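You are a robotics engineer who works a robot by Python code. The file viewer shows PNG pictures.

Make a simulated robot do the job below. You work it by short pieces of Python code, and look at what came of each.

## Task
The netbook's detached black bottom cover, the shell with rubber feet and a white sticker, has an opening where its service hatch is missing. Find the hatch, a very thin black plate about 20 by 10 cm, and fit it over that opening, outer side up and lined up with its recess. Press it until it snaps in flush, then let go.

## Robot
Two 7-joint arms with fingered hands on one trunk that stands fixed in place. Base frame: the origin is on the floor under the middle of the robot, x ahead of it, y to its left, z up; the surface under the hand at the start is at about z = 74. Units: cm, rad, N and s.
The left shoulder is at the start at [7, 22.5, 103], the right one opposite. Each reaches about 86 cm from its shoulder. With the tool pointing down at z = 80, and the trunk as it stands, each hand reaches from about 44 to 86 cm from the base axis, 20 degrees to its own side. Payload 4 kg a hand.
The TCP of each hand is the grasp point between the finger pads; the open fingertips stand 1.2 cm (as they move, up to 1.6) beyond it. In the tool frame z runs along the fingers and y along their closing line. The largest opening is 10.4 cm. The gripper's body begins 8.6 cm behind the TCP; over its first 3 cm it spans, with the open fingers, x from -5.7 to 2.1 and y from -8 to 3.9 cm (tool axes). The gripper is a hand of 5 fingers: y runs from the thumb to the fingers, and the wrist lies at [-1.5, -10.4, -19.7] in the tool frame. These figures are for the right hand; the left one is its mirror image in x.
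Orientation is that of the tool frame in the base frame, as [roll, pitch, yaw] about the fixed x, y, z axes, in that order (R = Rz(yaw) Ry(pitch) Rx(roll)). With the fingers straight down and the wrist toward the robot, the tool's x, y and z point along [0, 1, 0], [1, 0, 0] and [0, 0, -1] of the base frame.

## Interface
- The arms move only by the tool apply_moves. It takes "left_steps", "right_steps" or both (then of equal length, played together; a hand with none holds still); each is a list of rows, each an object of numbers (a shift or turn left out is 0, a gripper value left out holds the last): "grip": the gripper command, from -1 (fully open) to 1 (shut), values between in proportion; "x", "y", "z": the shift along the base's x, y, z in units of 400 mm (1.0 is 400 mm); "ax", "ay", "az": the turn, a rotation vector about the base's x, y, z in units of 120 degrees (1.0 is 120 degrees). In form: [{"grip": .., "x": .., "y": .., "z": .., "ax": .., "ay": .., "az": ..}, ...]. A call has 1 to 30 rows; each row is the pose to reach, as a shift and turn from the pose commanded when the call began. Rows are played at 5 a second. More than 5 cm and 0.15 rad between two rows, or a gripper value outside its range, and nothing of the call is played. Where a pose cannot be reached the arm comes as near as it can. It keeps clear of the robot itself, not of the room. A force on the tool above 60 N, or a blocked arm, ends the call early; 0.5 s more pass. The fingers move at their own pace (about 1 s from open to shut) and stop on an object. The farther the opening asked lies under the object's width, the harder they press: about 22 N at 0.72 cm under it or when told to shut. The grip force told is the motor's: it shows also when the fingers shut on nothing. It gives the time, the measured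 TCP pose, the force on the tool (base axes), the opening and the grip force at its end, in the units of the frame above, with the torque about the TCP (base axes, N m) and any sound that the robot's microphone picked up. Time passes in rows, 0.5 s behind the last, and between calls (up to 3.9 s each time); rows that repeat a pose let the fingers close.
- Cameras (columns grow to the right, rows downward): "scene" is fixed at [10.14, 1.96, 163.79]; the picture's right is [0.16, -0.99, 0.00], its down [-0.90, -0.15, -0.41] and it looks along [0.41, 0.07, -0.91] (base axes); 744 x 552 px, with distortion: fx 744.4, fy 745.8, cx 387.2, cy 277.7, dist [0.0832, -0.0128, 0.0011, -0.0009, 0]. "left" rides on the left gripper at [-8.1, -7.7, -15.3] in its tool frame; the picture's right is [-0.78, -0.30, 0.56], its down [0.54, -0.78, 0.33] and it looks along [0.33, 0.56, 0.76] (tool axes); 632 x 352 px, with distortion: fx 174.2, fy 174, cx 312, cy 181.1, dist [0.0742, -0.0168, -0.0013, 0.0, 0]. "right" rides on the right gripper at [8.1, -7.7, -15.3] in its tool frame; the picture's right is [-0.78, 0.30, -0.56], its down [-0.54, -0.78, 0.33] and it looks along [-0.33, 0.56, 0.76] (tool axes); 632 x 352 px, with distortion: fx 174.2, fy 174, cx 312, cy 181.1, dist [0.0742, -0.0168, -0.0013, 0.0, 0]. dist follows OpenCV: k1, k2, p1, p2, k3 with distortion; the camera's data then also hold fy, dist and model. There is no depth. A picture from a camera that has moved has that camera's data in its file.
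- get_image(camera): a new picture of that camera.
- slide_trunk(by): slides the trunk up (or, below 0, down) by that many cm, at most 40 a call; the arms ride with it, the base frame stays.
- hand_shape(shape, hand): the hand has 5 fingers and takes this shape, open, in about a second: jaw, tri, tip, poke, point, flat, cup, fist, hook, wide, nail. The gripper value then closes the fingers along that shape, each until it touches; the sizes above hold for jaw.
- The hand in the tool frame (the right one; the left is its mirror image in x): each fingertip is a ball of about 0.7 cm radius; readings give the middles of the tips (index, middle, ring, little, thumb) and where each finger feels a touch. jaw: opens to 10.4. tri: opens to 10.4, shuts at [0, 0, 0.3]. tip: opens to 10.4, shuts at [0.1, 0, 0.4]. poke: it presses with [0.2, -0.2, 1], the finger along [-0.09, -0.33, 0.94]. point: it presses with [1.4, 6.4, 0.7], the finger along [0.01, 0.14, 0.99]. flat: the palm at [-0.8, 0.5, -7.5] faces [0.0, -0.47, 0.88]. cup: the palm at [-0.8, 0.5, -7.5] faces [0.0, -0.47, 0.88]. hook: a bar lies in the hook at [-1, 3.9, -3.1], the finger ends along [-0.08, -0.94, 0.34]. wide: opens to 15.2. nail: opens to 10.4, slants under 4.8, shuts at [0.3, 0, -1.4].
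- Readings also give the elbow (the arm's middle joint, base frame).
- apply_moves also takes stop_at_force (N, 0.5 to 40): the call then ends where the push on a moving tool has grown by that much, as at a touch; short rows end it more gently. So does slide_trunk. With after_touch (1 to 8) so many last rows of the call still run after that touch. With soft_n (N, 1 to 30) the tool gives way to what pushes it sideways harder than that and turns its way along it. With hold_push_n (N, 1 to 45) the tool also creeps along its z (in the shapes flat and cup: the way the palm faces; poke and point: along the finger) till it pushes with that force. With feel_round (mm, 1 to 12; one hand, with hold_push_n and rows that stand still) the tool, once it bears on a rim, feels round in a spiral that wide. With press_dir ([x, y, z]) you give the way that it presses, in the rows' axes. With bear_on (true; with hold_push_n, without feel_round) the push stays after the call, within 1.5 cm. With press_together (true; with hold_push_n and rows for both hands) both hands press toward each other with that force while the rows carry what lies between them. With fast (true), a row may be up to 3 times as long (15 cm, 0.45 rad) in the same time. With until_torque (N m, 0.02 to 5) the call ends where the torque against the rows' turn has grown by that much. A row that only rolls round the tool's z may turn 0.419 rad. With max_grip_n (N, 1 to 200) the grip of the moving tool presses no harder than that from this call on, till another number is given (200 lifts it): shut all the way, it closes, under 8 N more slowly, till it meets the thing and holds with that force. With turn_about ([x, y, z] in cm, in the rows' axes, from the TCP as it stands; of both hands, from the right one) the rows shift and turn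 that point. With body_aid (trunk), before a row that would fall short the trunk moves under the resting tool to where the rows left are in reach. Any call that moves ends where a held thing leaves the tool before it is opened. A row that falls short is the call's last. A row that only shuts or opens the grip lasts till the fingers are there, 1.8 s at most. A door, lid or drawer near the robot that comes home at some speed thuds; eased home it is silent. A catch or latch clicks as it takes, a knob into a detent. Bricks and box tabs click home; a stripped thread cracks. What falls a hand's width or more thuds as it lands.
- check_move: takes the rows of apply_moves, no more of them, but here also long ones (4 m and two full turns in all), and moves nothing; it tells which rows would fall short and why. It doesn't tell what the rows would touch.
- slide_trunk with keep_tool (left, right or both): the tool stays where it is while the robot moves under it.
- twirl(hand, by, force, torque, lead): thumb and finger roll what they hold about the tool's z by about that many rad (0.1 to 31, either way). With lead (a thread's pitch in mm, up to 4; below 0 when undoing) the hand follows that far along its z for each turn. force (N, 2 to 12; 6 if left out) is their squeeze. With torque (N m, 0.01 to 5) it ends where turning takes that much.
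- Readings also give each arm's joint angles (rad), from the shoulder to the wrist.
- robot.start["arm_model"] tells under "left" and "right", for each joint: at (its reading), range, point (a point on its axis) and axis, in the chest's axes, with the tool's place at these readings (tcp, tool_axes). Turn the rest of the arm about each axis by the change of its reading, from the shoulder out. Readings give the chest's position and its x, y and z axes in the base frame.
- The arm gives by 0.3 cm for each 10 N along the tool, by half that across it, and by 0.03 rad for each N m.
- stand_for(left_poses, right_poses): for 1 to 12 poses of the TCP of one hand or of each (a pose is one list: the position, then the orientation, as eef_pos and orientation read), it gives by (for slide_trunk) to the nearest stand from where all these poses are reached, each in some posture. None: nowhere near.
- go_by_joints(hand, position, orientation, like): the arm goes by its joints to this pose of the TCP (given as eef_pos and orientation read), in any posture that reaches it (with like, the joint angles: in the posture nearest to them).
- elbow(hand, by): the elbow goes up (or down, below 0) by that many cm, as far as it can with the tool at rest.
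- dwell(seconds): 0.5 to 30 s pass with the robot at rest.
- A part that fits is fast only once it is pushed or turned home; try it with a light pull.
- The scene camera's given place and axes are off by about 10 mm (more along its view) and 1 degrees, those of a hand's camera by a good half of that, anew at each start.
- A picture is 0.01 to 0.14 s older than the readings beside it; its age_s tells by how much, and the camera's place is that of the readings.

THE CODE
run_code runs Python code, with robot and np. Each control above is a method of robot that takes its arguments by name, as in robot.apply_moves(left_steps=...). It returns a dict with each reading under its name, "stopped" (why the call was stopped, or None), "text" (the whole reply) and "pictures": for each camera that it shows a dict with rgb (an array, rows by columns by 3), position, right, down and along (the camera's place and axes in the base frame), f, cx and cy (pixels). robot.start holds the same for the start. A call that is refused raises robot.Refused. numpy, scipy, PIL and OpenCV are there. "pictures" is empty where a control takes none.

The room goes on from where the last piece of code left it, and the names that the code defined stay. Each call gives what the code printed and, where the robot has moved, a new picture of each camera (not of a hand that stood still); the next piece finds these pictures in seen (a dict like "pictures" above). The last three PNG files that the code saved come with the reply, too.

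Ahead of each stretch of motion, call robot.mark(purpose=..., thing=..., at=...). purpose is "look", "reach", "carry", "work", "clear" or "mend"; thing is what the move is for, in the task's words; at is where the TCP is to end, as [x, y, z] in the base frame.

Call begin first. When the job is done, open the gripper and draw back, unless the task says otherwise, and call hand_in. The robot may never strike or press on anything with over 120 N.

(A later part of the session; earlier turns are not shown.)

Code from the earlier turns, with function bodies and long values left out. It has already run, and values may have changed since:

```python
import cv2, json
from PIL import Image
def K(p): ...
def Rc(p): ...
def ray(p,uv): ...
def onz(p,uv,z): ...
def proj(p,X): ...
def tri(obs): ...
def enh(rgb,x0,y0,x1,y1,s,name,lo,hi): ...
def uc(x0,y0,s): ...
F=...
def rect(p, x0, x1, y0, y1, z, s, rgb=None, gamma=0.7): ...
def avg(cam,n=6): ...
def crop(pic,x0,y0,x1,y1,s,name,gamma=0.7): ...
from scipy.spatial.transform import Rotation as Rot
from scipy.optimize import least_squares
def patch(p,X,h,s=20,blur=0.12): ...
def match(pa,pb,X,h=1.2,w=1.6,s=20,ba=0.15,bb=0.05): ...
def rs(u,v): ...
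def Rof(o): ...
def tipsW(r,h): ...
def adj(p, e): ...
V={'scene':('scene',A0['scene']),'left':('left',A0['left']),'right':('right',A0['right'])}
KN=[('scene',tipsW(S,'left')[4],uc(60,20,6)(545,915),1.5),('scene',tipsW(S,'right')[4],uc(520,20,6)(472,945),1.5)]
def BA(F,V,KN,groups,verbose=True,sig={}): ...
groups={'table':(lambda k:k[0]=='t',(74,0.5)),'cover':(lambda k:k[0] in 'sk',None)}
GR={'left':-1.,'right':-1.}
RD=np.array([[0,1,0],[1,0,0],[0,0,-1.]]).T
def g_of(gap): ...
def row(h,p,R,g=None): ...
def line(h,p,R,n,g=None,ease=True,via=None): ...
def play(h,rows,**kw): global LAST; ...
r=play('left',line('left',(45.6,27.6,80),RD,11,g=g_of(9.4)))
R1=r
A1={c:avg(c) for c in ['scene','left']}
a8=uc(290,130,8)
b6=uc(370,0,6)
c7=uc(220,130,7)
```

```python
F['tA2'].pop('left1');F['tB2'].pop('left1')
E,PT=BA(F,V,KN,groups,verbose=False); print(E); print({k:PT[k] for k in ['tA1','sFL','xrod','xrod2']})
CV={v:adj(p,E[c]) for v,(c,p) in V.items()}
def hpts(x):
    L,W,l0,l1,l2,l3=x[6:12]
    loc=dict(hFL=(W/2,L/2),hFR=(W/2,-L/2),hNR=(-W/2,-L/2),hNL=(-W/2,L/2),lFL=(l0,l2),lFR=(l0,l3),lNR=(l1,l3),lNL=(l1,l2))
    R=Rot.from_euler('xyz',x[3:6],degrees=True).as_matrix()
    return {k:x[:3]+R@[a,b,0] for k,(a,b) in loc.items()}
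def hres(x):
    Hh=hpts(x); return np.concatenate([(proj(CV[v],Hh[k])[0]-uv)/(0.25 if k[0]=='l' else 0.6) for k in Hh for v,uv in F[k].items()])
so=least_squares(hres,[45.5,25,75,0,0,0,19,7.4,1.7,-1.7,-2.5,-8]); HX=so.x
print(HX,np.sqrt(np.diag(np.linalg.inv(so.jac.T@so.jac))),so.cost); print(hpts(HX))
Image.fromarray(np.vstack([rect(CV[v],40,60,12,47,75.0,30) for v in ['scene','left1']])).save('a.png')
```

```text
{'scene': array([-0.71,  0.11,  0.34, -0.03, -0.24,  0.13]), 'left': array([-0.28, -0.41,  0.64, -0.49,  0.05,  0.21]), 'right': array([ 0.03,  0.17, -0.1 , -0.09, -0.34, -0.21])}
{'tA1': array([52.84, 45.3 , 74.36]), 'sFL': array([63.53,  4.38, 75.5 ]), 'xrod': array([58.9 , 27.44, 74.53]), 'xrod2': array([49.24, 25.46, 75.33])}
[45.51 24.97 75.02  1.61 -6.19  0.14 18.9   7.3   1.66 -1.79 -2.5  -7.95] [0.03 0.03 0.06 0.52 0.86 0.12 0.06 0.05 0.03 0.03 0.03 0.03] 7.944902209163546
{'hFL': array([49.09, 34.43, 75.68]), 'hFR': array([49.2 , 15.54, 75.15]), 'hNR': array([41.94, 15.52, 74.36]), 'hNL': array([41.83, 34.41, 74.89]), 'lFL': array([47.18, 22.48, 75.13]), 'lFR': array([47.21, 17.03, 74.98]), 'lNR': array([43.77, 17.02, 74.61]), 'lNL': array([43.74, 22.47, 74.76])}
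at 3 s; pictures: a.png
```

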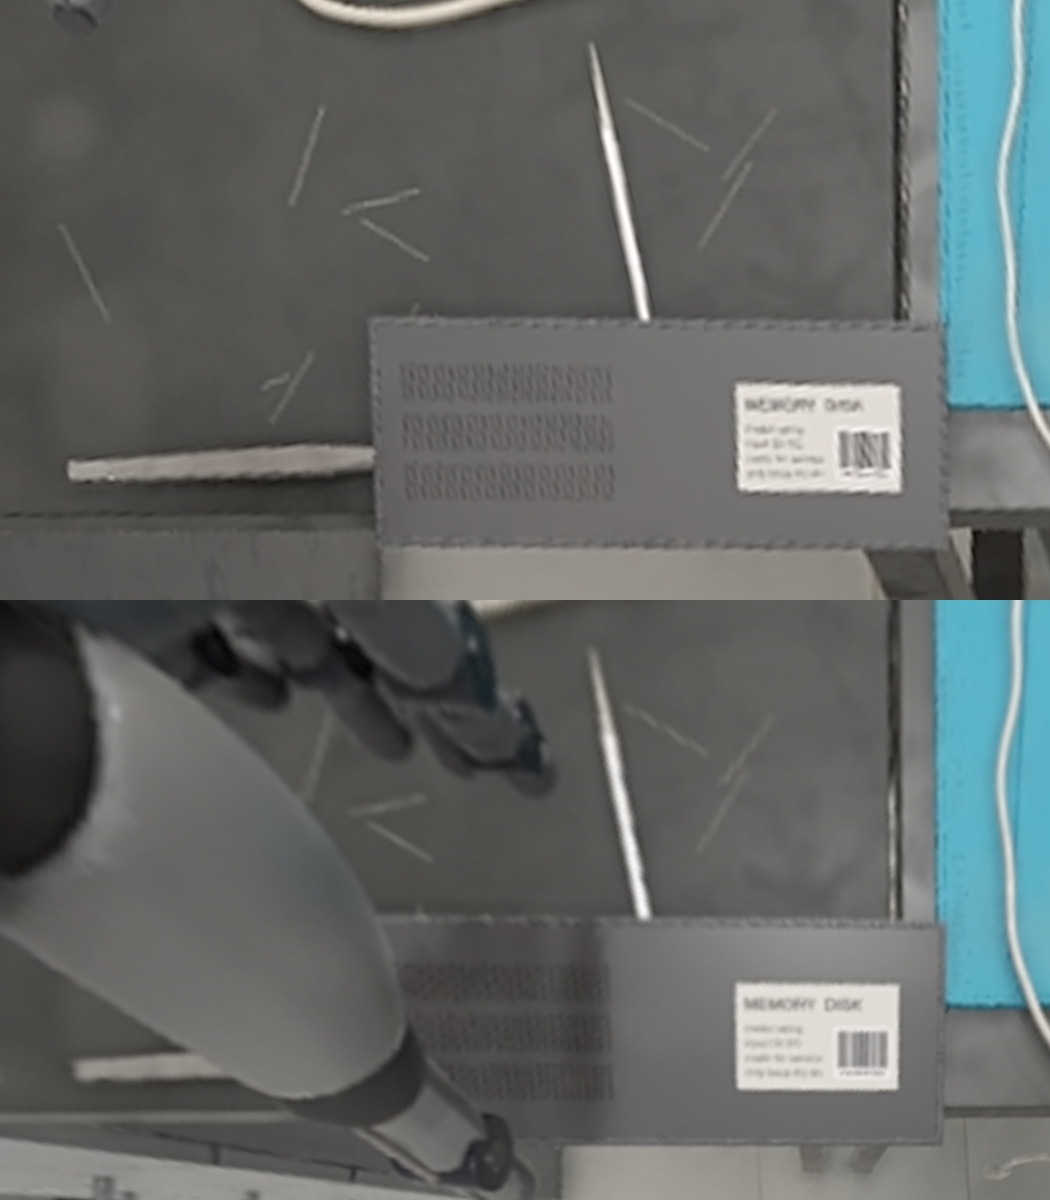

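```python
RG=Rot.from_euler('xyz',[1.5,-6,0.1],degrees=True).as_matrix()@RD
robot.mark(purpose='reach',thing='service hatch',at=[45.7,27.6,75.3])
rows=line('left',(45.7,27.6,75.7),RG,8)+[row('left',(45.7,27.6,z),RG) for z in np.arange(75.6,74.39,-0.1)]
r=play('left',rows,stop_at_force=2.5); R2=r
print(tipsW(r,'left'))
A2={c:avg(c) for c in ['scene','left']}
crop(A2['left'],240,130,480,300,6,'a.png',0.6)
```

```text
time: 7.7
left_eef_pos: [45.66, 27.53, 74.63]
left_orientation: [3.037, -0.023, 1.572]
left_ft_force: [-0.5, -0.3, 1.3]
left_moment: [0.01, -0.07, 0.03]
left_finger_gap: 9.57
left_finger_force: 0.0
left_shape: jaw
left_fingertips: [[-0.62, 5.2, 0.5], [1.08, 5.48, 0.37], [2.72, 5.53, -0.06], [4.33, 5.25, -1.74], [0.02, -5.52, 0.28]]
left_touch: [[-0.64, 5.25, 1.1], [0.74, 5.67, 1.2], -, -, -]
left_joint angles: [0.379, 1.183, -0.625, 2.342, 0.532, -1.251, 1.005]
left_elbow: [13.73, 52.22, 90.87]
left joints allow a turn about the tool's z of: [4.014, -0.873]
[[50.88 26.92 74.66]
 [51.15 28.61 74.86]
 [51.15 30.24 75.33]
 [50.69 31.81 77.01]
 [40.2  27.56 73.78]]
at 8 s; pictures: scene, left, a.png
```

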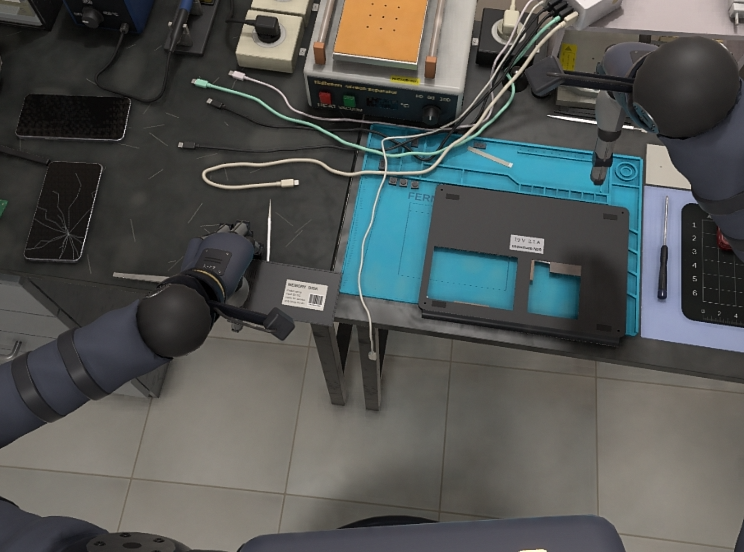

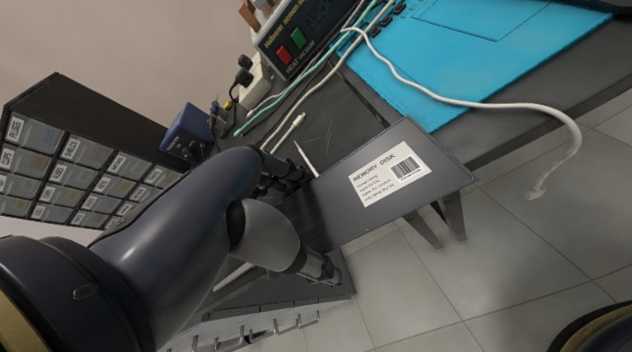

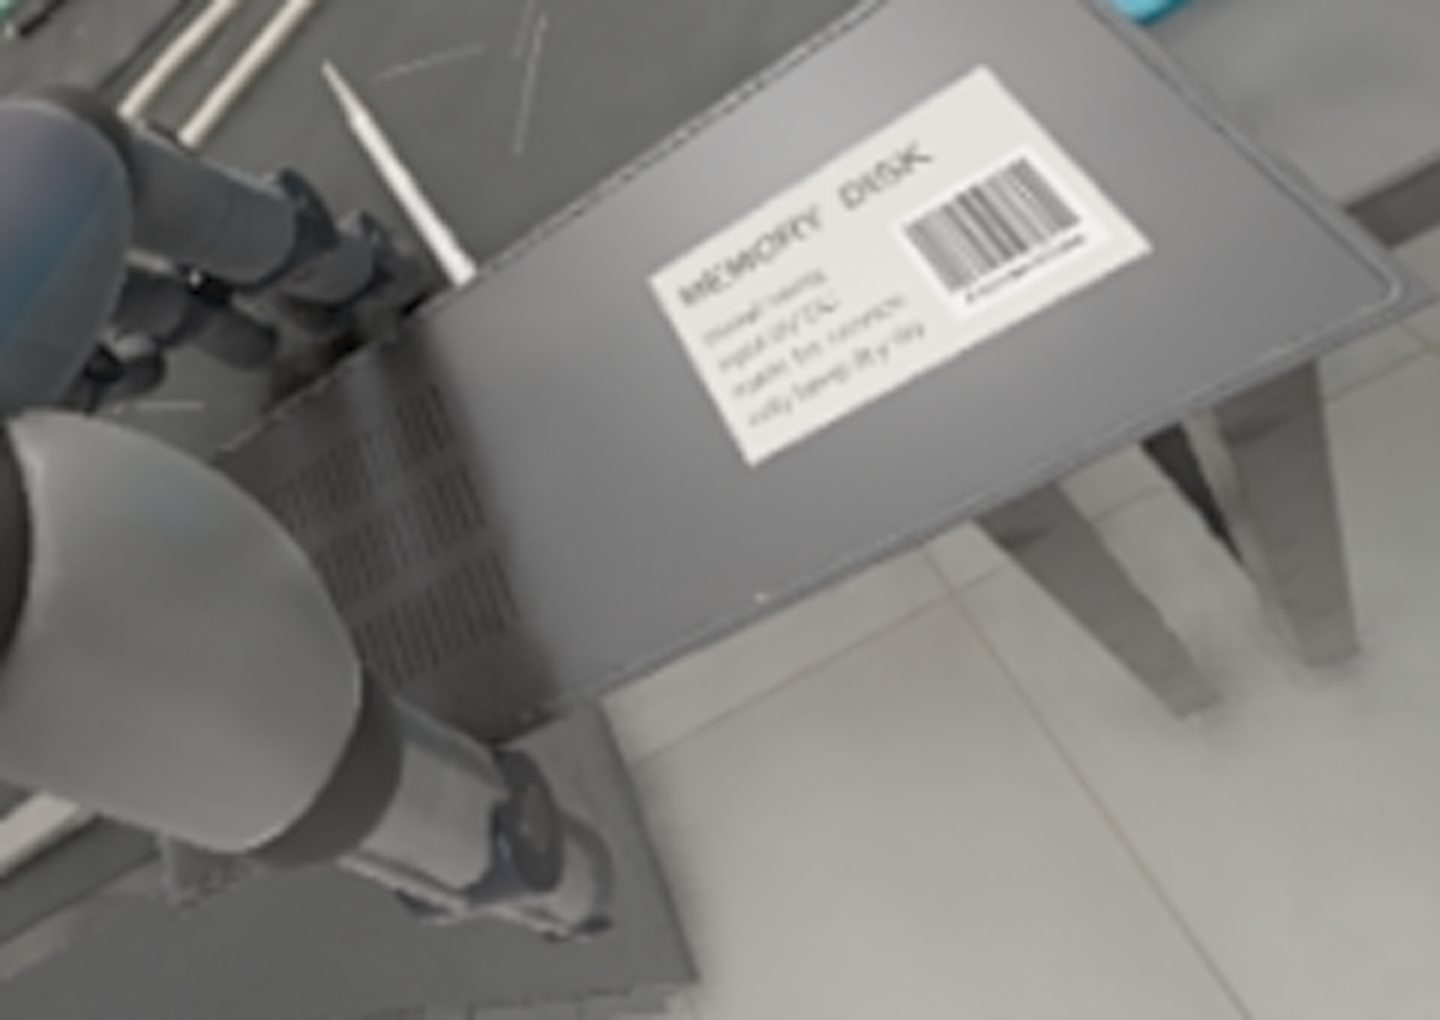

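```python
a6=uc(240,130,6)
V['left2']=('left',A2['left'])
for k,uv in dict(hNR=a6(1431,300),lFL=a6(646,277),lFR=a6(985,64),lNR=a6(1155,248),lNL=a6(752,467),xrod=a6(324,60),tE1=a6(376,78),tE2=a6(485,45),tG=a6(517,155),tD2=a6(204,406)).items(): F[k]['left2']=uv
groups['table']=(lambda k:k[0]=='t',(74.05,0.04))
E,PT=BA(F,V,KN,groups)
CV={v:adj(p,E[c]) for v,(c,p) in V.items()}
so=least_squares(hres,HX); HX=so.x
print(HX,np.sqrt(np.diag(np.linalg.inv(so.jac.T@so.jac))),so.cost); print(hpts(HX))
```

```text
cost 39.75263017725997 151
scene [-0.65  0.08  0.63 -0.02 -0.29  0.09] [0.29 0.28 0.17 0.19 0.18 0.15]
left [-0.2  -0.44  0.99 -0.57  0.    0.19] [0.09 0.1  0.1  0.15 0.08 0.1 ]
right [-0.14  0.11  0.21 -0.01 -0.32 -0.22] [0.18 0.18 0.14 0.24 0.27 0.21]
{'table': np.float64(74.05), 'cover': np.float64(75.15)} [0.04 0.08]
hFL [49.38 34.6  75.08] []
hFR [49.39 15.62 74.77] []
hNR [42.14 15.55 73.92] []
hNL [41.99 34.5  74.55] []
lFL [47.38 22.57 74.79] []
lFR [47.38 17.09 74.63] []
lNR [43.97 17.08 74.22] [('left1', [-0.0, 0.6])]
lNL [43.9  22.54 74.43] []
sFL [63.75  4.46 75.15] []
sFR [ 63.99 -19.87  75.15] []
sNL [46.84  4.35 75.15] [('scene', [-0.2, -0.7]), ('left', [0.6, -0.3])]
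sNR [ 46.96 -19.96  75.16] []
kFL [58.33 -5.58 75.16] []
kFR [58.46 -9.92 75.15] []
kNR [56.15 -9.97 75.15] []
kNL [56.14 -5.55 75.15] []
w1FL [55.02  4.25 75.13] []
w1FR [55.13 -6.76 75.07] []
w1NR [47.62 -6.85 75.1 ] []
w2FL [55.13 -8.58 75.07] []
w2FR [ 55.09 -14.92  75.49] []
w2NR [ 47.69 -14.94  75.21] []
w2NL [47.66 -8.69 75.02] []
dot [47.71  4.13 74.97] []
tA1 [53.   45.4  74.05] []
tA2 [49.75 43.78 74.05] []
tB1 [57.01 36.54 74.05] []
tB2 [53.63 37.64 74.05] []
tC1 [53.44 35.88 74.05] []
tC2 [54.11 33.32 74.05] []
tD1 [53.14 35.26 74.05] []
tD2 [51.79 33.05 74.05] []
tE1 [57.19 26.45 74.04] []
tE2 [55.49 23.61 74.05] []
tF1 [48.67 36.91 74.05] []
tF2 [46.31 38.32 74.05] []
tG [52.19 23.94 74.05] []
xrod [59.17 27.57 74.05] []
xsp [44.61 45.05 74.24] []
xrod2 [49.42 25.53 75.02] []
xflex [69.59 -4.36 74.51] []
mFER [62.46  7.4  74.39] []
xplug [61.89 24.78 74.49] []
xplug2 [65.4  41.69 74.51] []
xmatc [65.94 -7.22 74.81] []
xmatd [67.82  1.94 74.69] []
xmate [67.68 -4.52 74.65] []
[45.69 25.04 74.7   1.94 -6.52  0.23 18.92  7.31  1.66 -1.8  -2.48 -7.95] [0.03 0.03 0.05 0.41 0.66 0.1  0.06 0.04 0.02 0.02 0.03 0.03] 14.557528069302267
{'hFL': array([49.25, 34.5 , 75.43]), 'hFR': array([49.4 , 15.6 , 74.79]), 'hNR': array([42.13, 15.57, 73.96]), 'hNL': array([41.98, 34.47, 74.6 ]), 'lFL': array([47.36, 22.56, 74.8 ]), 'lFR': array([47.4 , 17.09, 74.62]), 'lNR': array([43.96, 17.08, 74.22]), 'lNL': array([43.92, 22.55, 74.41])}
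at 8 s; pictures: none, as the robot has not moved
```

```python
robot.mark(purpose='reach',thing='service hatch',at=[45.72,27.55,75.02])
p=(45.72,27.55,75.02)
rows=[row('left',p,RG),row('left',p,RG)]+[row('left',p,RG,1.0)]*3
r=play('left',rows,max_grip_n=7); R3=r
print(tipsW(r,'left'))
A3={c:avg(c) for c in ['scene','left']}
crop(A3['left'],240,110,490,300,6,'a.png',0.55)
```

```text
time: 10.4
left_eef_pos: [45.9, 27.64, 75.03]
left_orientation: [3.04, -0.022, 1.57]
left_ft_force: [-0.7, 0.1, 0.0]
left_mean force: [-0.13, 0.03, -0.05]
left_moment: [-0.02, -0.02, 0.0]
left_finger_gap: 6.42
left_finger_force: 7.2
left_shape: jaw
left_fingertips: [[-0.4, 4.56, 0.54], [1.14, 3.71, 0.33], [2.67, 4.0, 0.07], [4.17, 4.05, -1.18], [-0.09, -3.24, 0.32]]
left_touch: [-, [0.76, 3.63, 1.05], -, -, [-0.02, -3.01, -0.27]]
left_joint angles: [0.396, 1.18, -0.621, 2.346, 0.552, -1.269, 0.998]
left_elbow: [13.62, 52.48, 90.66]
left joints allow a turn about the tool's z of: [4.014, -0.873]
[[50.49 27.24 74.95]
 [49.63 28.78 75.1 ]
 [49.89 30.3  75.42]
 [49.81 31.77 76.71]
 [42.71 27.57 74.38]]
at 10 s; pictures: scene, left, a.png
```

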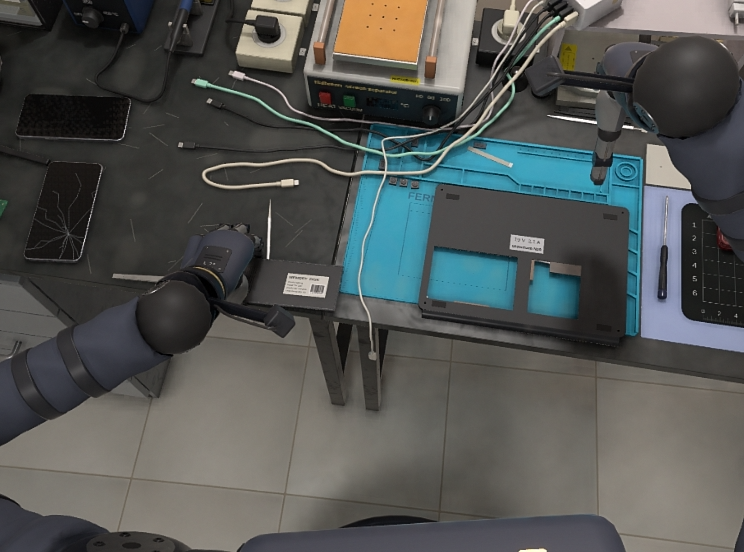

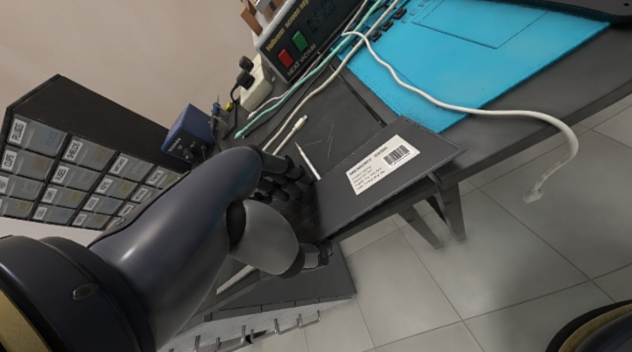

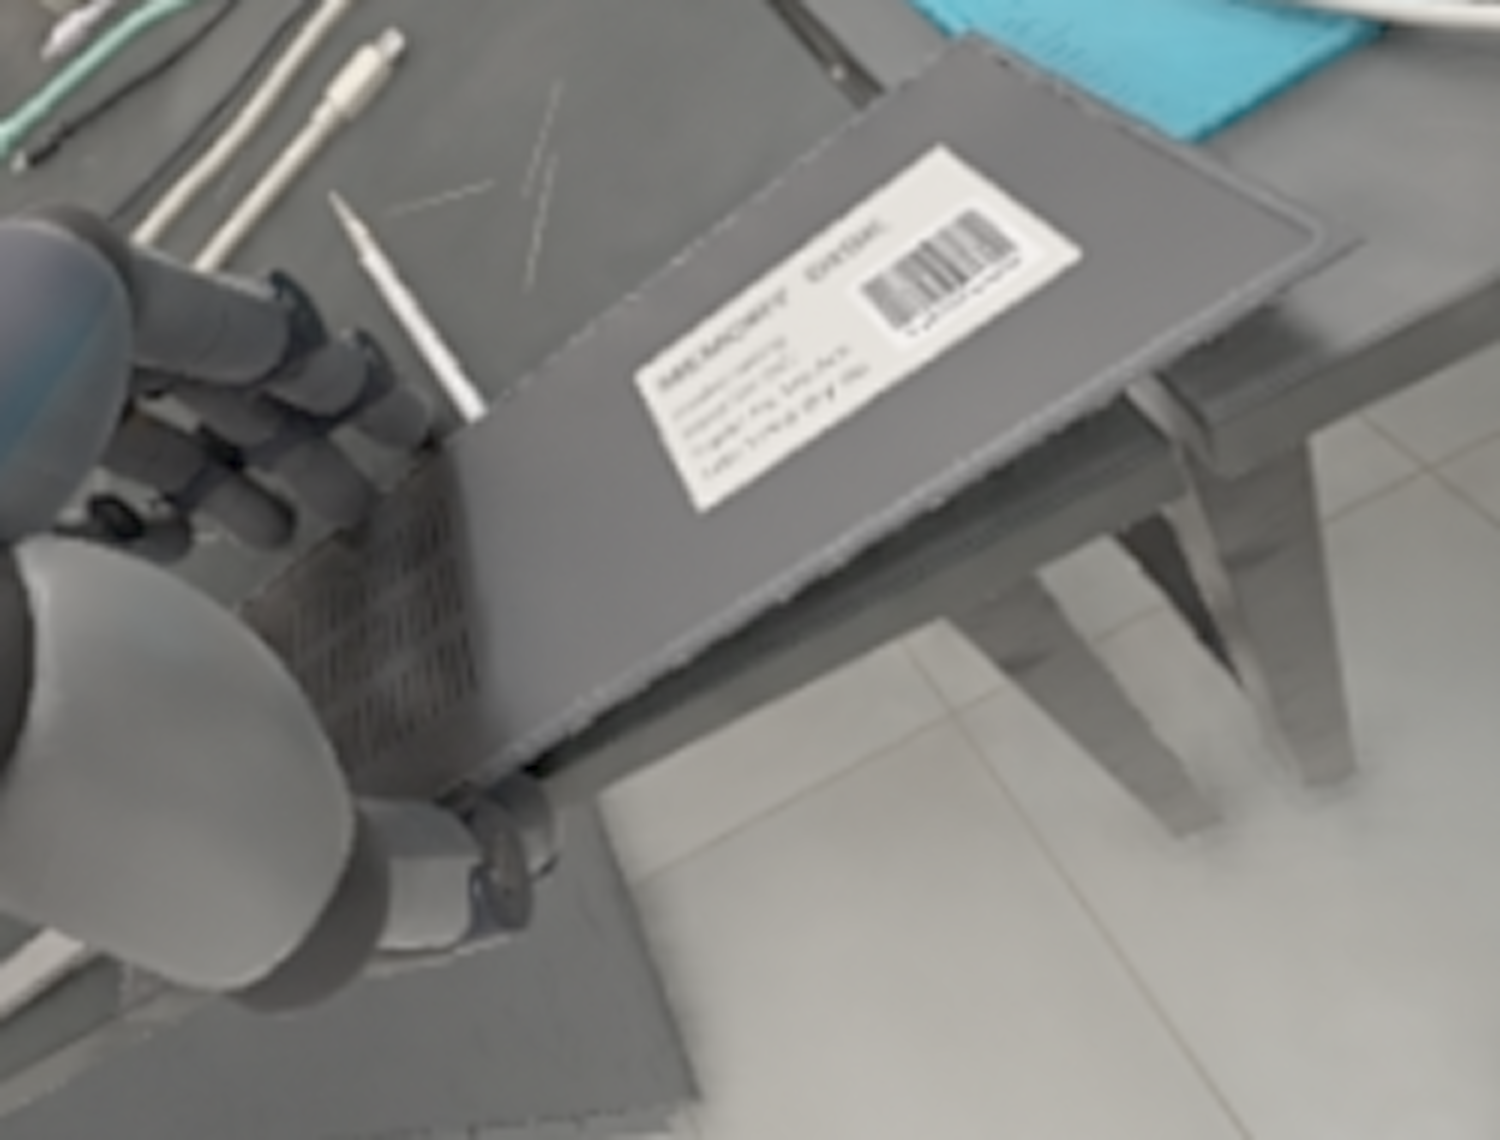

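```python
a6=uc(240,110,6)
HD=HX[6:].copy()
def cam(c,p): return adj(p,E[c])
def fit_h(obs,x0):
    def f(x):
        Hh=hpts(np.r_[x,HD]); return np.concatenate([(proj(p,Hh[k])[0]-uv)/(0.25 if k[0]=='l' else 0.6) for p,o in obs for k,uv in o.items()])
    so=least_squares(f,x0[:6]); print('pose',so.x,'sd',np.sqrt(np.diag(np.linalg.inv(so.jac.T@so.jac))),'cost',round(so.cost,1)); return so.x
o3=dict(hFR=a6(975,31),hNR=a6(1365,240),lFL=a6(632,373),lFR=a6(941,144),lNR=a6(1083,254),lNL=a6(702,514))
H3=fit_h([(cam('left',A3['left']),o3)],HX)
print(hpts(np.r_[H3,HD]))
crop(A3['scene'],100,190,360,360,6,'a.png',0.55)
crop(A3['left'],255,150,365,290,10,'b.png',0.5)
```

```text
pose [46.53 24.91 75.5  -1.24 14.86  2.6 ] sd [0.03 0.01 0.05 0.41 0.4  0.28] cost 11.0
{'hFL': array([49.58, 34.52, 74.37]), 'hFR': array([50.55, 15.63, 74.76]), 'hNR': array([43.48, 15.31, 76.64]), 'hNL': array([42.52, 34.19, 76.24]), 'lFL': array([48.26, 22.51, 75.13]), 'lFR': array([48.54, 17.04, 75.24]), 'lNR': array([45.2 , 16.89, 76.13]), 'lNL': array([44.92, 22.36, 76.02])}
at 10 s; pictures: a.png, b.png
```

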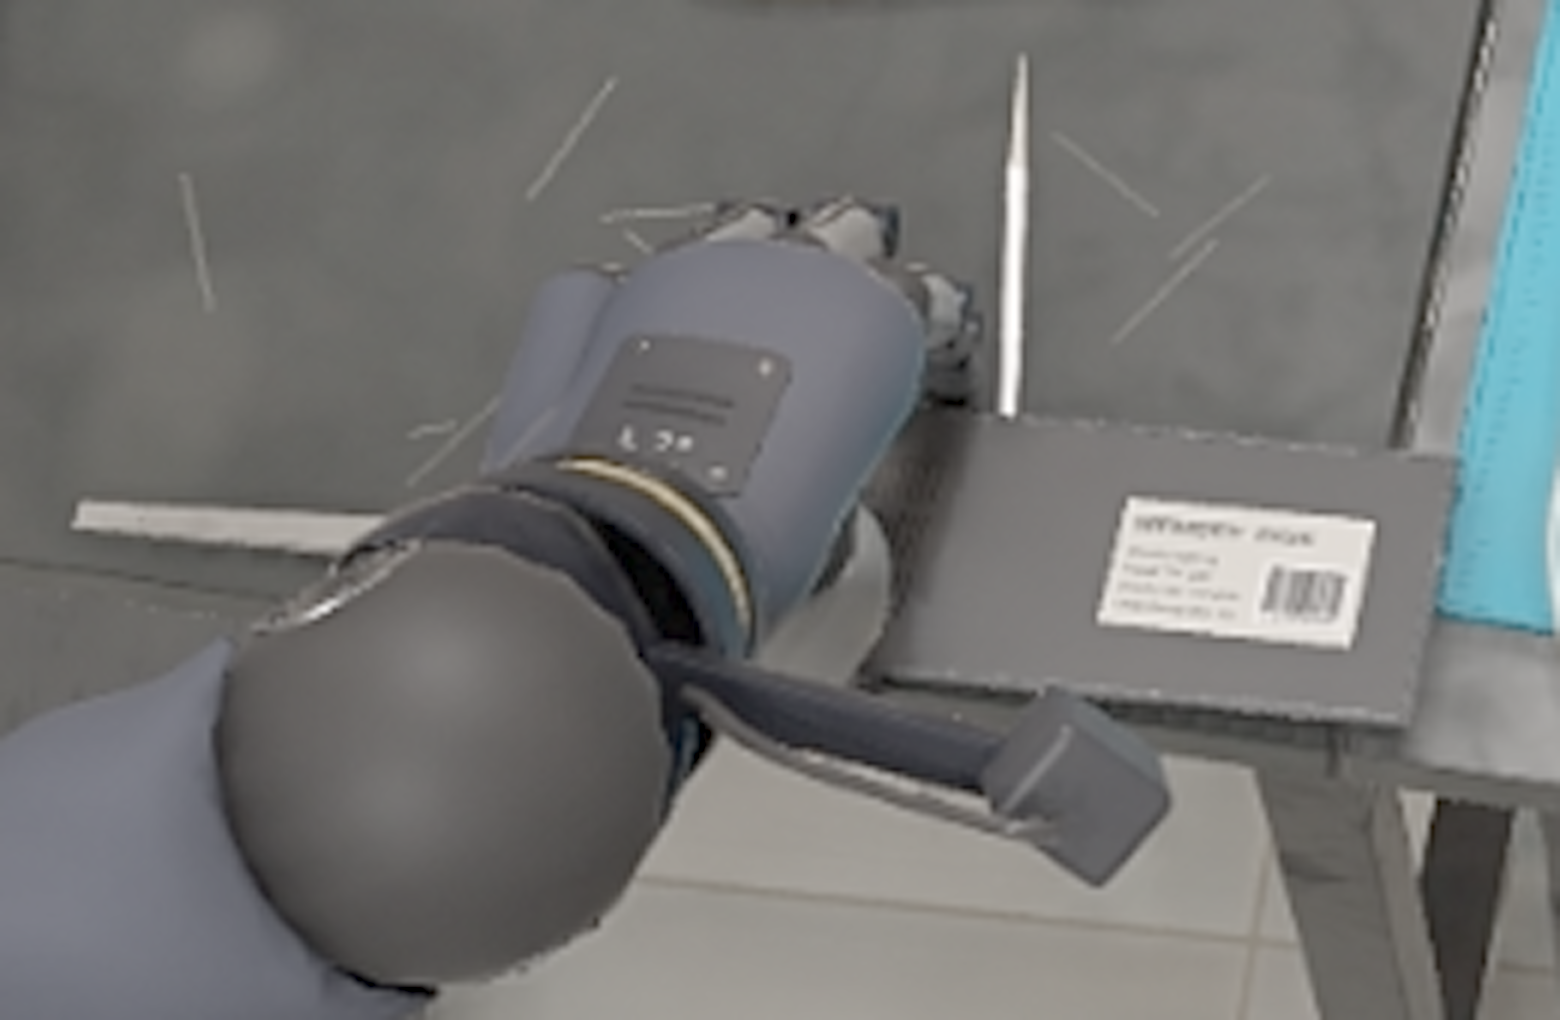

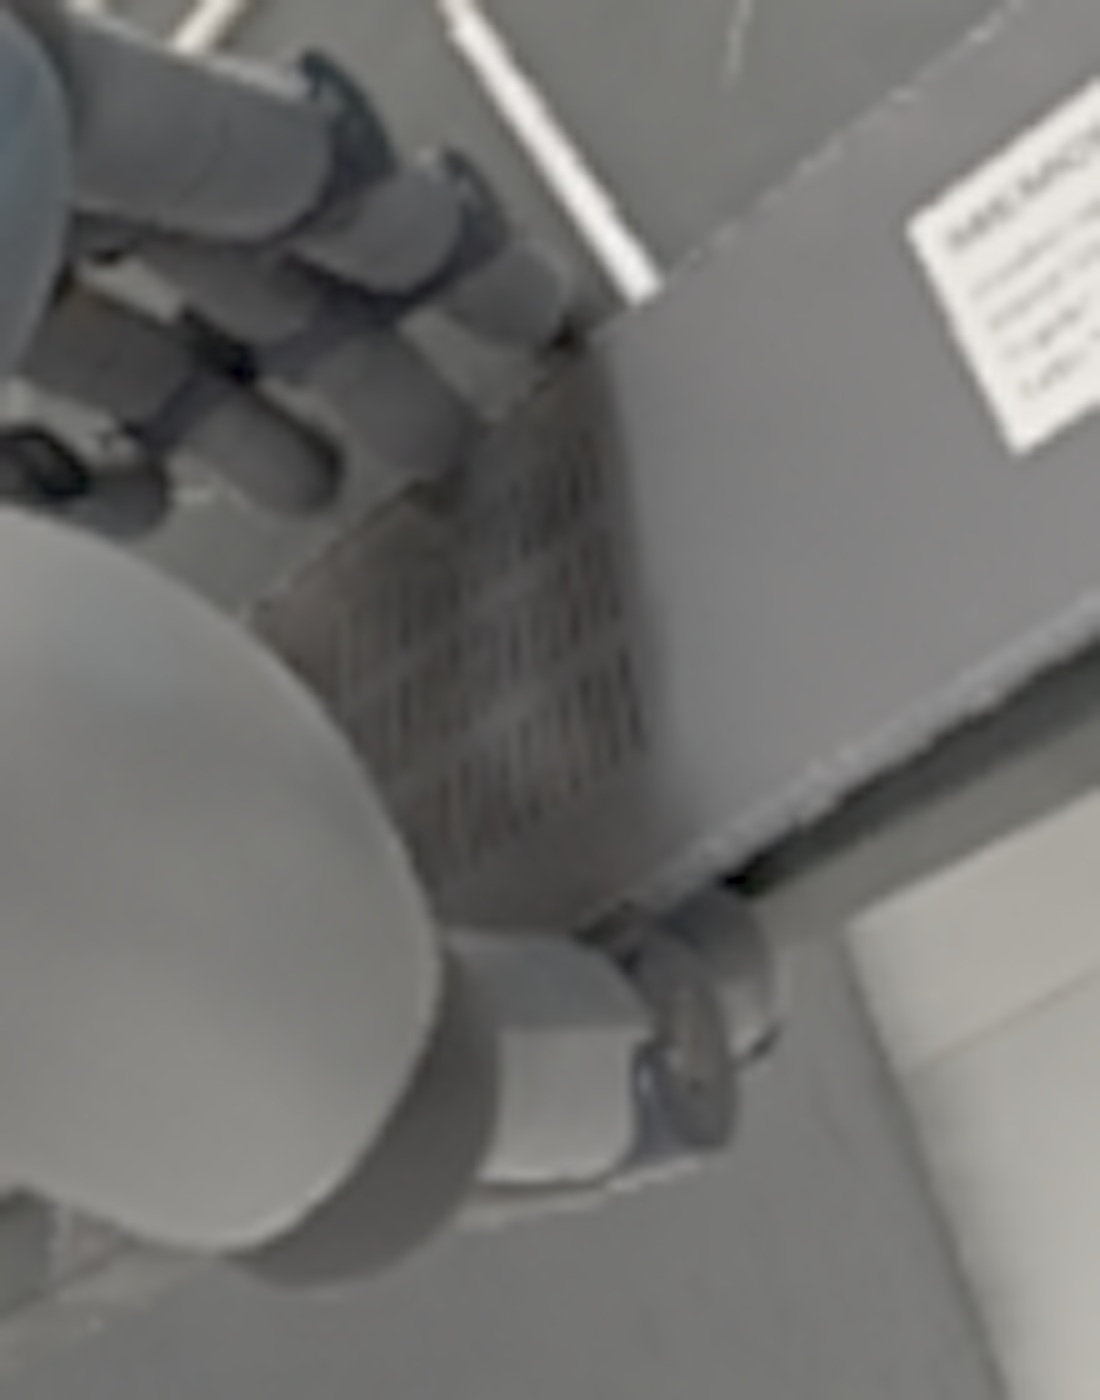

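```python
s6=uc(100,190,6)
o3s=dict(lFL=s6(1129,496),lFR=s6(1376,520),lNR=s6(1351,649),lNL=s6(1097,624),hFR=s6(1457,453),hNR=s6(1405,727))
H3=fit_h([(cam('left',A3['left']),o3),(cam('scene',A3['scene']),o3s)],HX)
print(hpts(np.r_[H3,HD]))
for k in o3: print(k,tri([(cam('left',A3['left']),o3[k]),(cam('scene',A3['scene']),o3s[k])]))
def draw(p,x0,y0,x1,y1,s,name,balls=(),lines=(),gamma=0.5):
    im=p['rgb'][y0:y1,x0:x1].astype(np.float32)
    im=np.clip(cv2.resize(im,None,fx=s,fy=s,interpolation=cv2.INTER_CUBIC),0,255)
    im=np.ascontiguousarray((255*(im/255.)**gamma).astype(np.uint8))
    f=lambda X:((proj(p,X)-[x0,y0]+.5)*s-.5)
    for X,rad,col in balls:
        d=np.array(X)-p['position']; d/=np.linalg.norm(d); a=np.cross(d,[1,0,0]);a/=np.linalg.norm(a);b=np.cross(d,a)
        t=np.linspace(0,2*np.pi,30)[:,None]; cv2.polylines(im,[f(X+rad*(np.cos(t)*a+np.sin(t)*b)).round().astype(np.int32)],True,col,1,cv2.LINE_AA)
    for Q,col in lines:
        Q=np.array(Q); Q=np.vstack([np.linspace(Q[i],Q[(i+1)%len(Q)],20) for i in range(len(Q))])
        cv2.polylines(im,[f(Q).round().astype(np.int32)],True,col,1,cv2.LINE_AA)
    Image.fromarray(im).save(name)
def outline(H): h=hpts(np.r_[H[:6],HD]); return [h[k] for k in ['hFL','hFR','hNR','hNL']]
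def touchW(r,h): return [np.array(r[h+'_eef_pos'])+Rof(r[h+'_orientation'])@np.array(t) for t in r.get(h+'_touch',[]) if not isinstance(t,str) and t is not None]
print(R3.get('left_touch'))
draw(cam('left',A3['left']),255,150,375,290,9,'a.png',[(T,.7,(255,0,0)) for T in tipsW(R3,'left')]+[(T,.1,(255,255,0)) for T in touchW(R3,'left')],[(outline(H3),(0,255,0))])
draw(cam('left',A2['left']),255,150,375,290,9,'b.png',[(T,.7,(255,0,0)) for T in tipsW(R2,'left')],[(outline(HX),(0,255,0))])
```

```text
pose [46.43 24.92 75.57 -1.5  14.97  2.53] sd [0.02 0.01 0.04 0.35 0.33 0.23] cost 53.6
{'hFL': array([49.48, 34.52, 74.38]), 'hFR': array([50.44, 15.63, 74.86]), 'hNR': array([43.38, 15.32, 76.75]), 'hNL': array([42.42, 34.21, 76.27]), 'lFL': array([48.16, 22.51, 75.2 ]), 'lFR': array([48.44, 17.05, 75.34]), 'lNR': array([45.1 , 16.9 , 76.23]), 'lNL': array([44.82, 22.37, 76.09])}
hFR (array([50.36, 15.67, 74.85]), [array([-0.8, -0. ]), array([0.3, 0.4])])
hNR (array([43.25, 15.33, 76.85]), [array([1.5, 1.1]), array([-0. , -0.8])])
lFL (array([47.92, 22.4 , 75.62]), [array([ 0.1, -0. ]), array([-0.1, -0. ])])
lFR (array([48.29, 17.07, 75.52]), [array([0.4, 0.1]), array([-0.1, -0.2])])
lNR (array([45.01, 16.91, 76.31]), [array([1.6, 0.7]), array([-0.3, -0.8])])
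lNL (array([44.35, 22.11, 76.96]), [array([ 0., -0.]), array([-0., -0.])])
[None, [0.76, 3.63, 1.05], None, None, [-0.02, -3.01, -0.27]]
at 10 s; pictures: a.png, b.png
```

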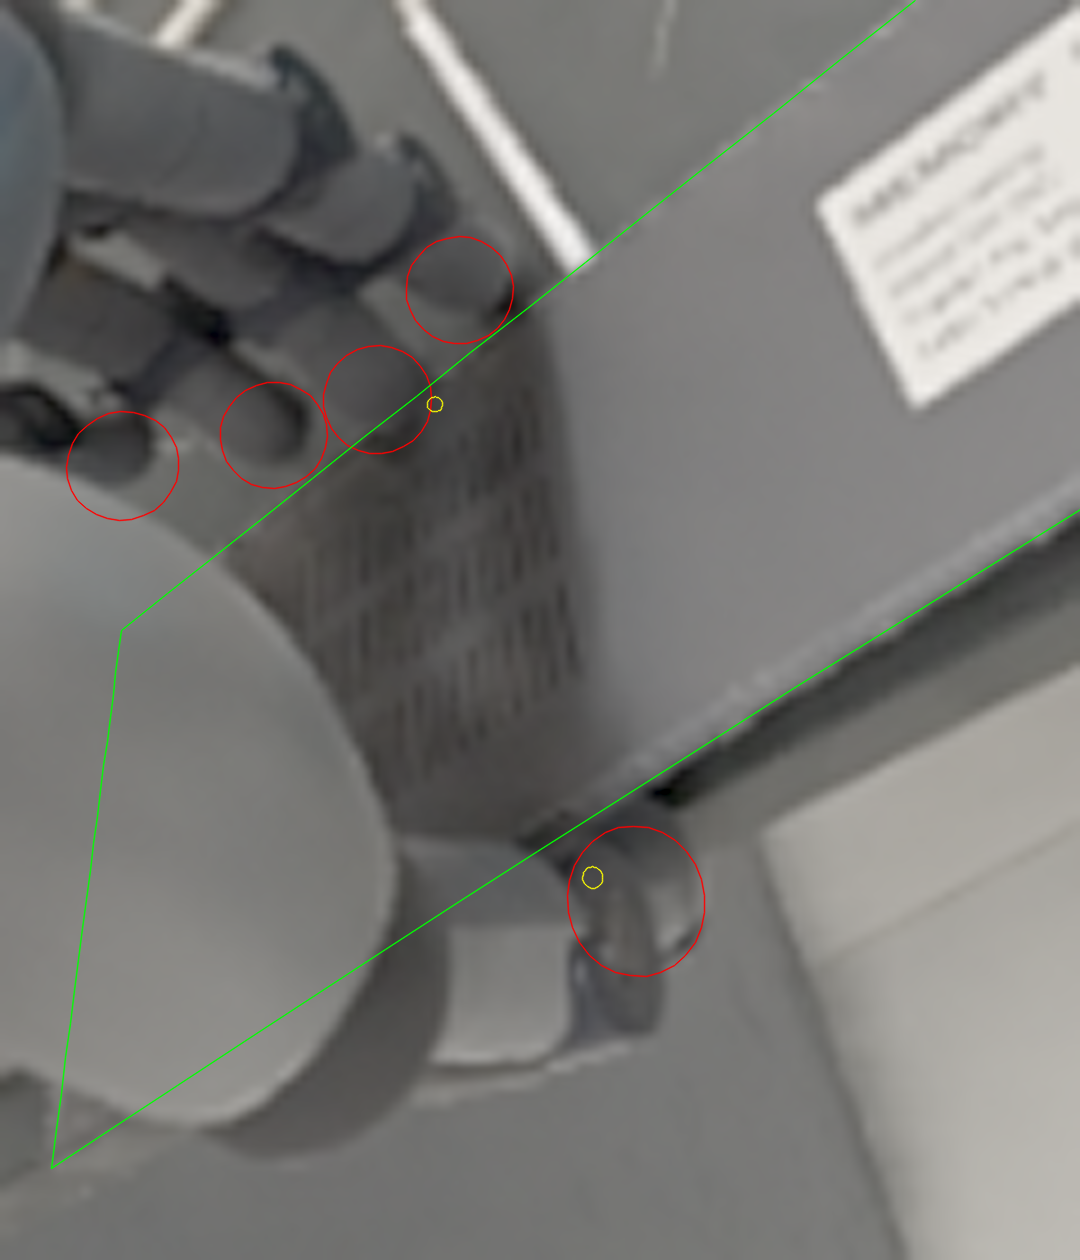

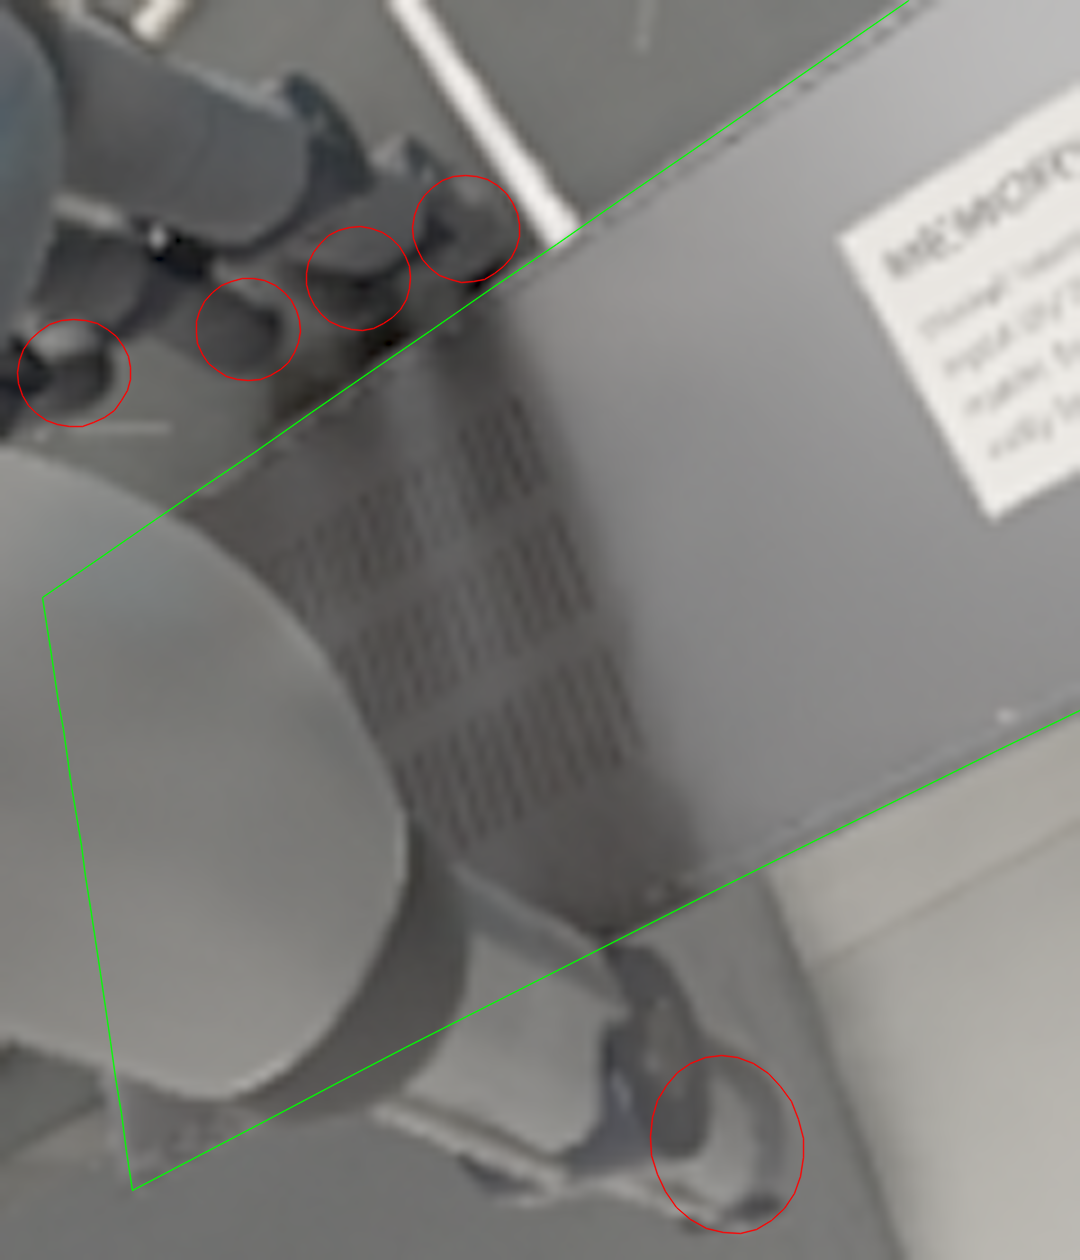

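```python
def toolpt(r,h,t): return np.array(r[h+'_eef_pos'])+Rof(r[h+'_orientation'])@np.array(t)
pc=cam('left',A3['left'])
balls=[];lines=[]
for i in [0,1,2,4]:
    t=np.array(R3['left_fingertips'][i])
    balls+=[(toolpt(R3,'left',t),.7,(255,0,0)),(toolpt(R3,'left',t+[0,0,-1.8]),.7,(0,255,255))]
draw(pc,255,150,345,215,15,'a.png',balls,gamma=0.4)
draw(pc,280,225,350,290,15,'b.png',balls,gamma=0.4)
# rod height from left0 vs scene
for x in [57,55,53,51,50]:
    ys=[]
    for v in ['scene','left','left1','left2']:
        yy=np.arange(24,29,0.02); uv=proj(CV[v],np.c_[np.full(len(yy),x),yy,np.full(len(yy),74.05)]).astype(np.float32)
        g=cv2.remap(CV[v]['rgb'].mean(2).astype(np.float32),uv[None,:,0],uv[None,:,1],cv2.INTER_CUBIC)[0]
        k=g>(g.max()+np.median(g))/2; ys.append((yy[k].min().round(2),yy[k].max().round(2)))
    print(x,np.array(ys).ravel())
print([CV[v]['position'] for v in ['scene','left','left1','left2']])
```

```text
57 [27.08 27.28 27.   27.34 27.02 27.3  27.06 27.36]
55 [26.62 26.94 26.58 26.92 26.64 26.98 26.68 27.02]
53 [26.24 26.54 26.16 26.54 26.26 26.58 26.3  26.64]
51 [25.8  26.12 25.74 26.14 25.82 26.18 25.86 26.24]
50 [25.66 25.92 25.54 25.92 25.62 25.98 24.   25.48]
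[array([ 10.22,   2.63, 163.18]), array([ 45.04,  24.62, 115.1 ]), array([38.74, 19.73, 94.7 ]), array([37.38, 19.49, 88.3 ])]
at 10 s; pictures: a.png, b.png
```

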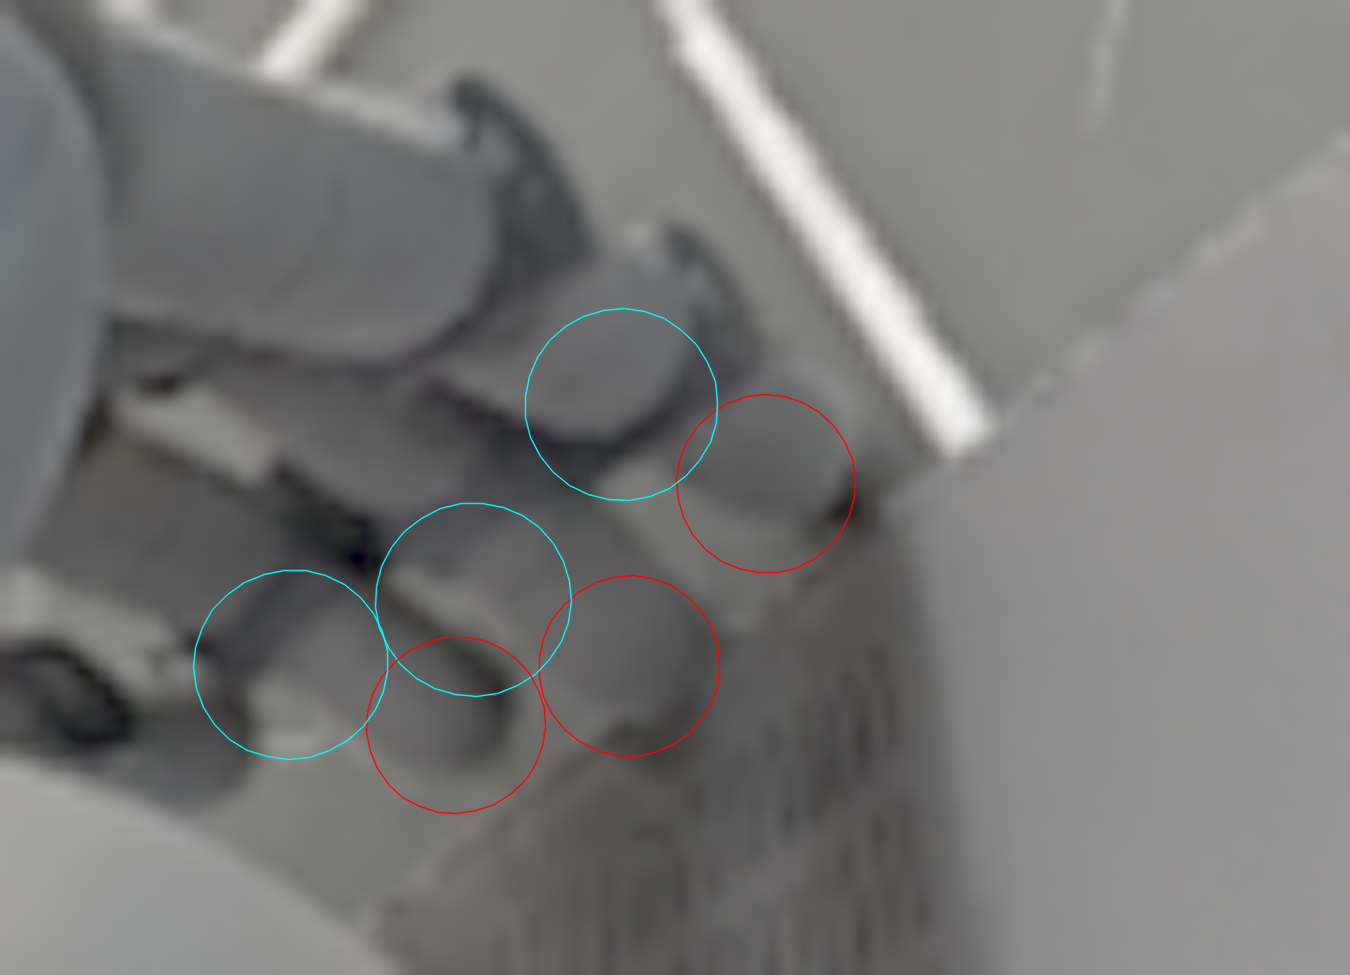

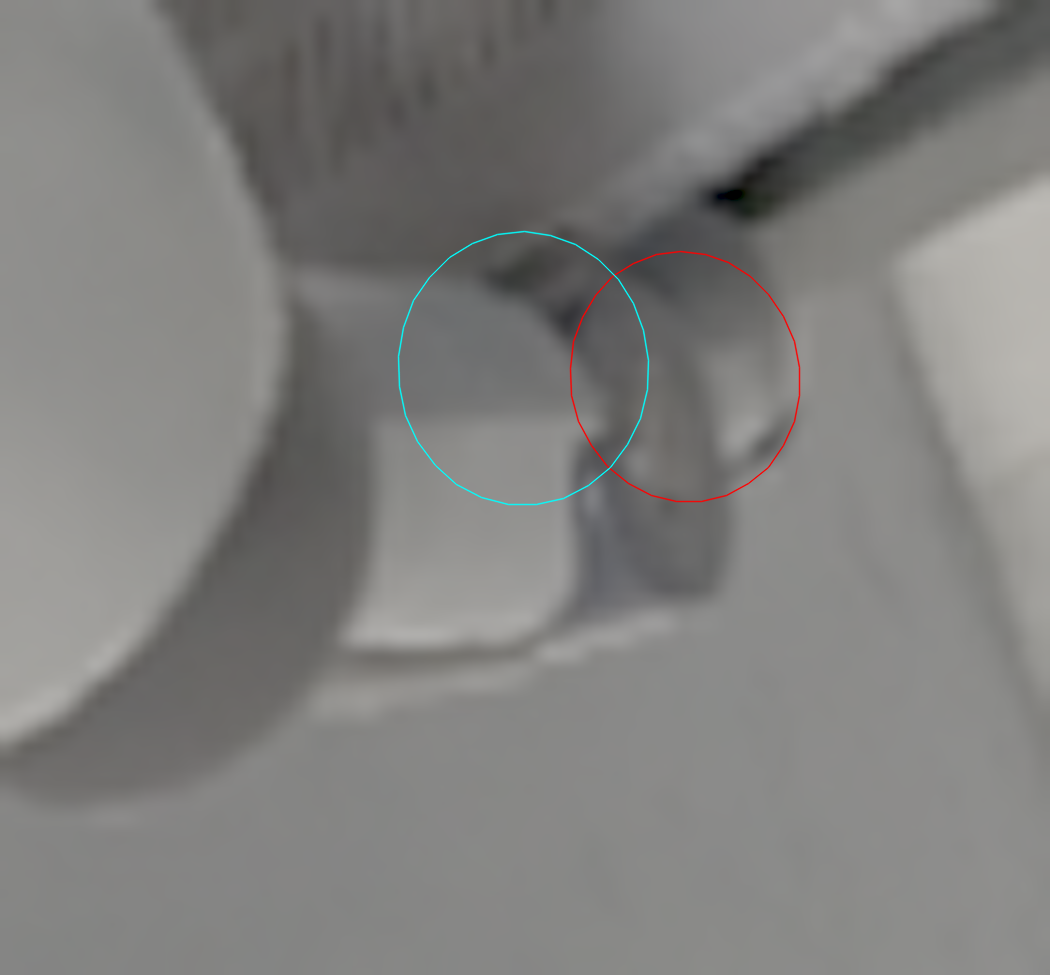

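```python
robot.mark(purpose='mend',thing='service hatch',at=[46.15,27.55,75.02])
GR['left']=g_of(6.4)
r=play('left',line('left',(46.15,27.55,75.02),RG,6,g=g_of(9.7))); R4=r
print(tipsW(r,'left'))
A4={c:avg(c) for c in ['scene','left']}
crop(A4['left'],240,110,490,300,6,'a.png',0.55)
crop(A4['scene'],100,190,360,360,6,'b.png',0.55)
```

```text
time: 17.4
left_eef_pos: [46.03, 27.43, 75.11]
left_orientation: [3.04, -0.022, 1.572]
left_ft_force: [-0.9, -0.7, 0.0]
left_moment: [0.02, 0.02, 0.0]
left_finger_gap: 9.49
left_finger_force: 0.1
left_shape: jaw
left_fingertips: [[-0.59, 5.51, 0.39], [1.19, 5.49, 0.37], [2.83, 5.61, 0.01], [4.25, 5.54, -1.81], [0.02, -5.62, 0.25]]
left_joint angles: [0.407, 1.168, -0.623, 2.334, 0.555, -1.272, 0.988]
left_elbow: [13.98, 52.23, 90.63]
left joints allow a turn about the tool's z of: [4.014, -0.873]
[[51.55 26.84 75.27]
 [51.53 28.62 75.32]
 [51.61 30.25 75.73]
 [51.35 31.63 77.57]
 [40.46 27.46 74.29]]
at 17 s; pictures: scene, left, a.png, b.png
```

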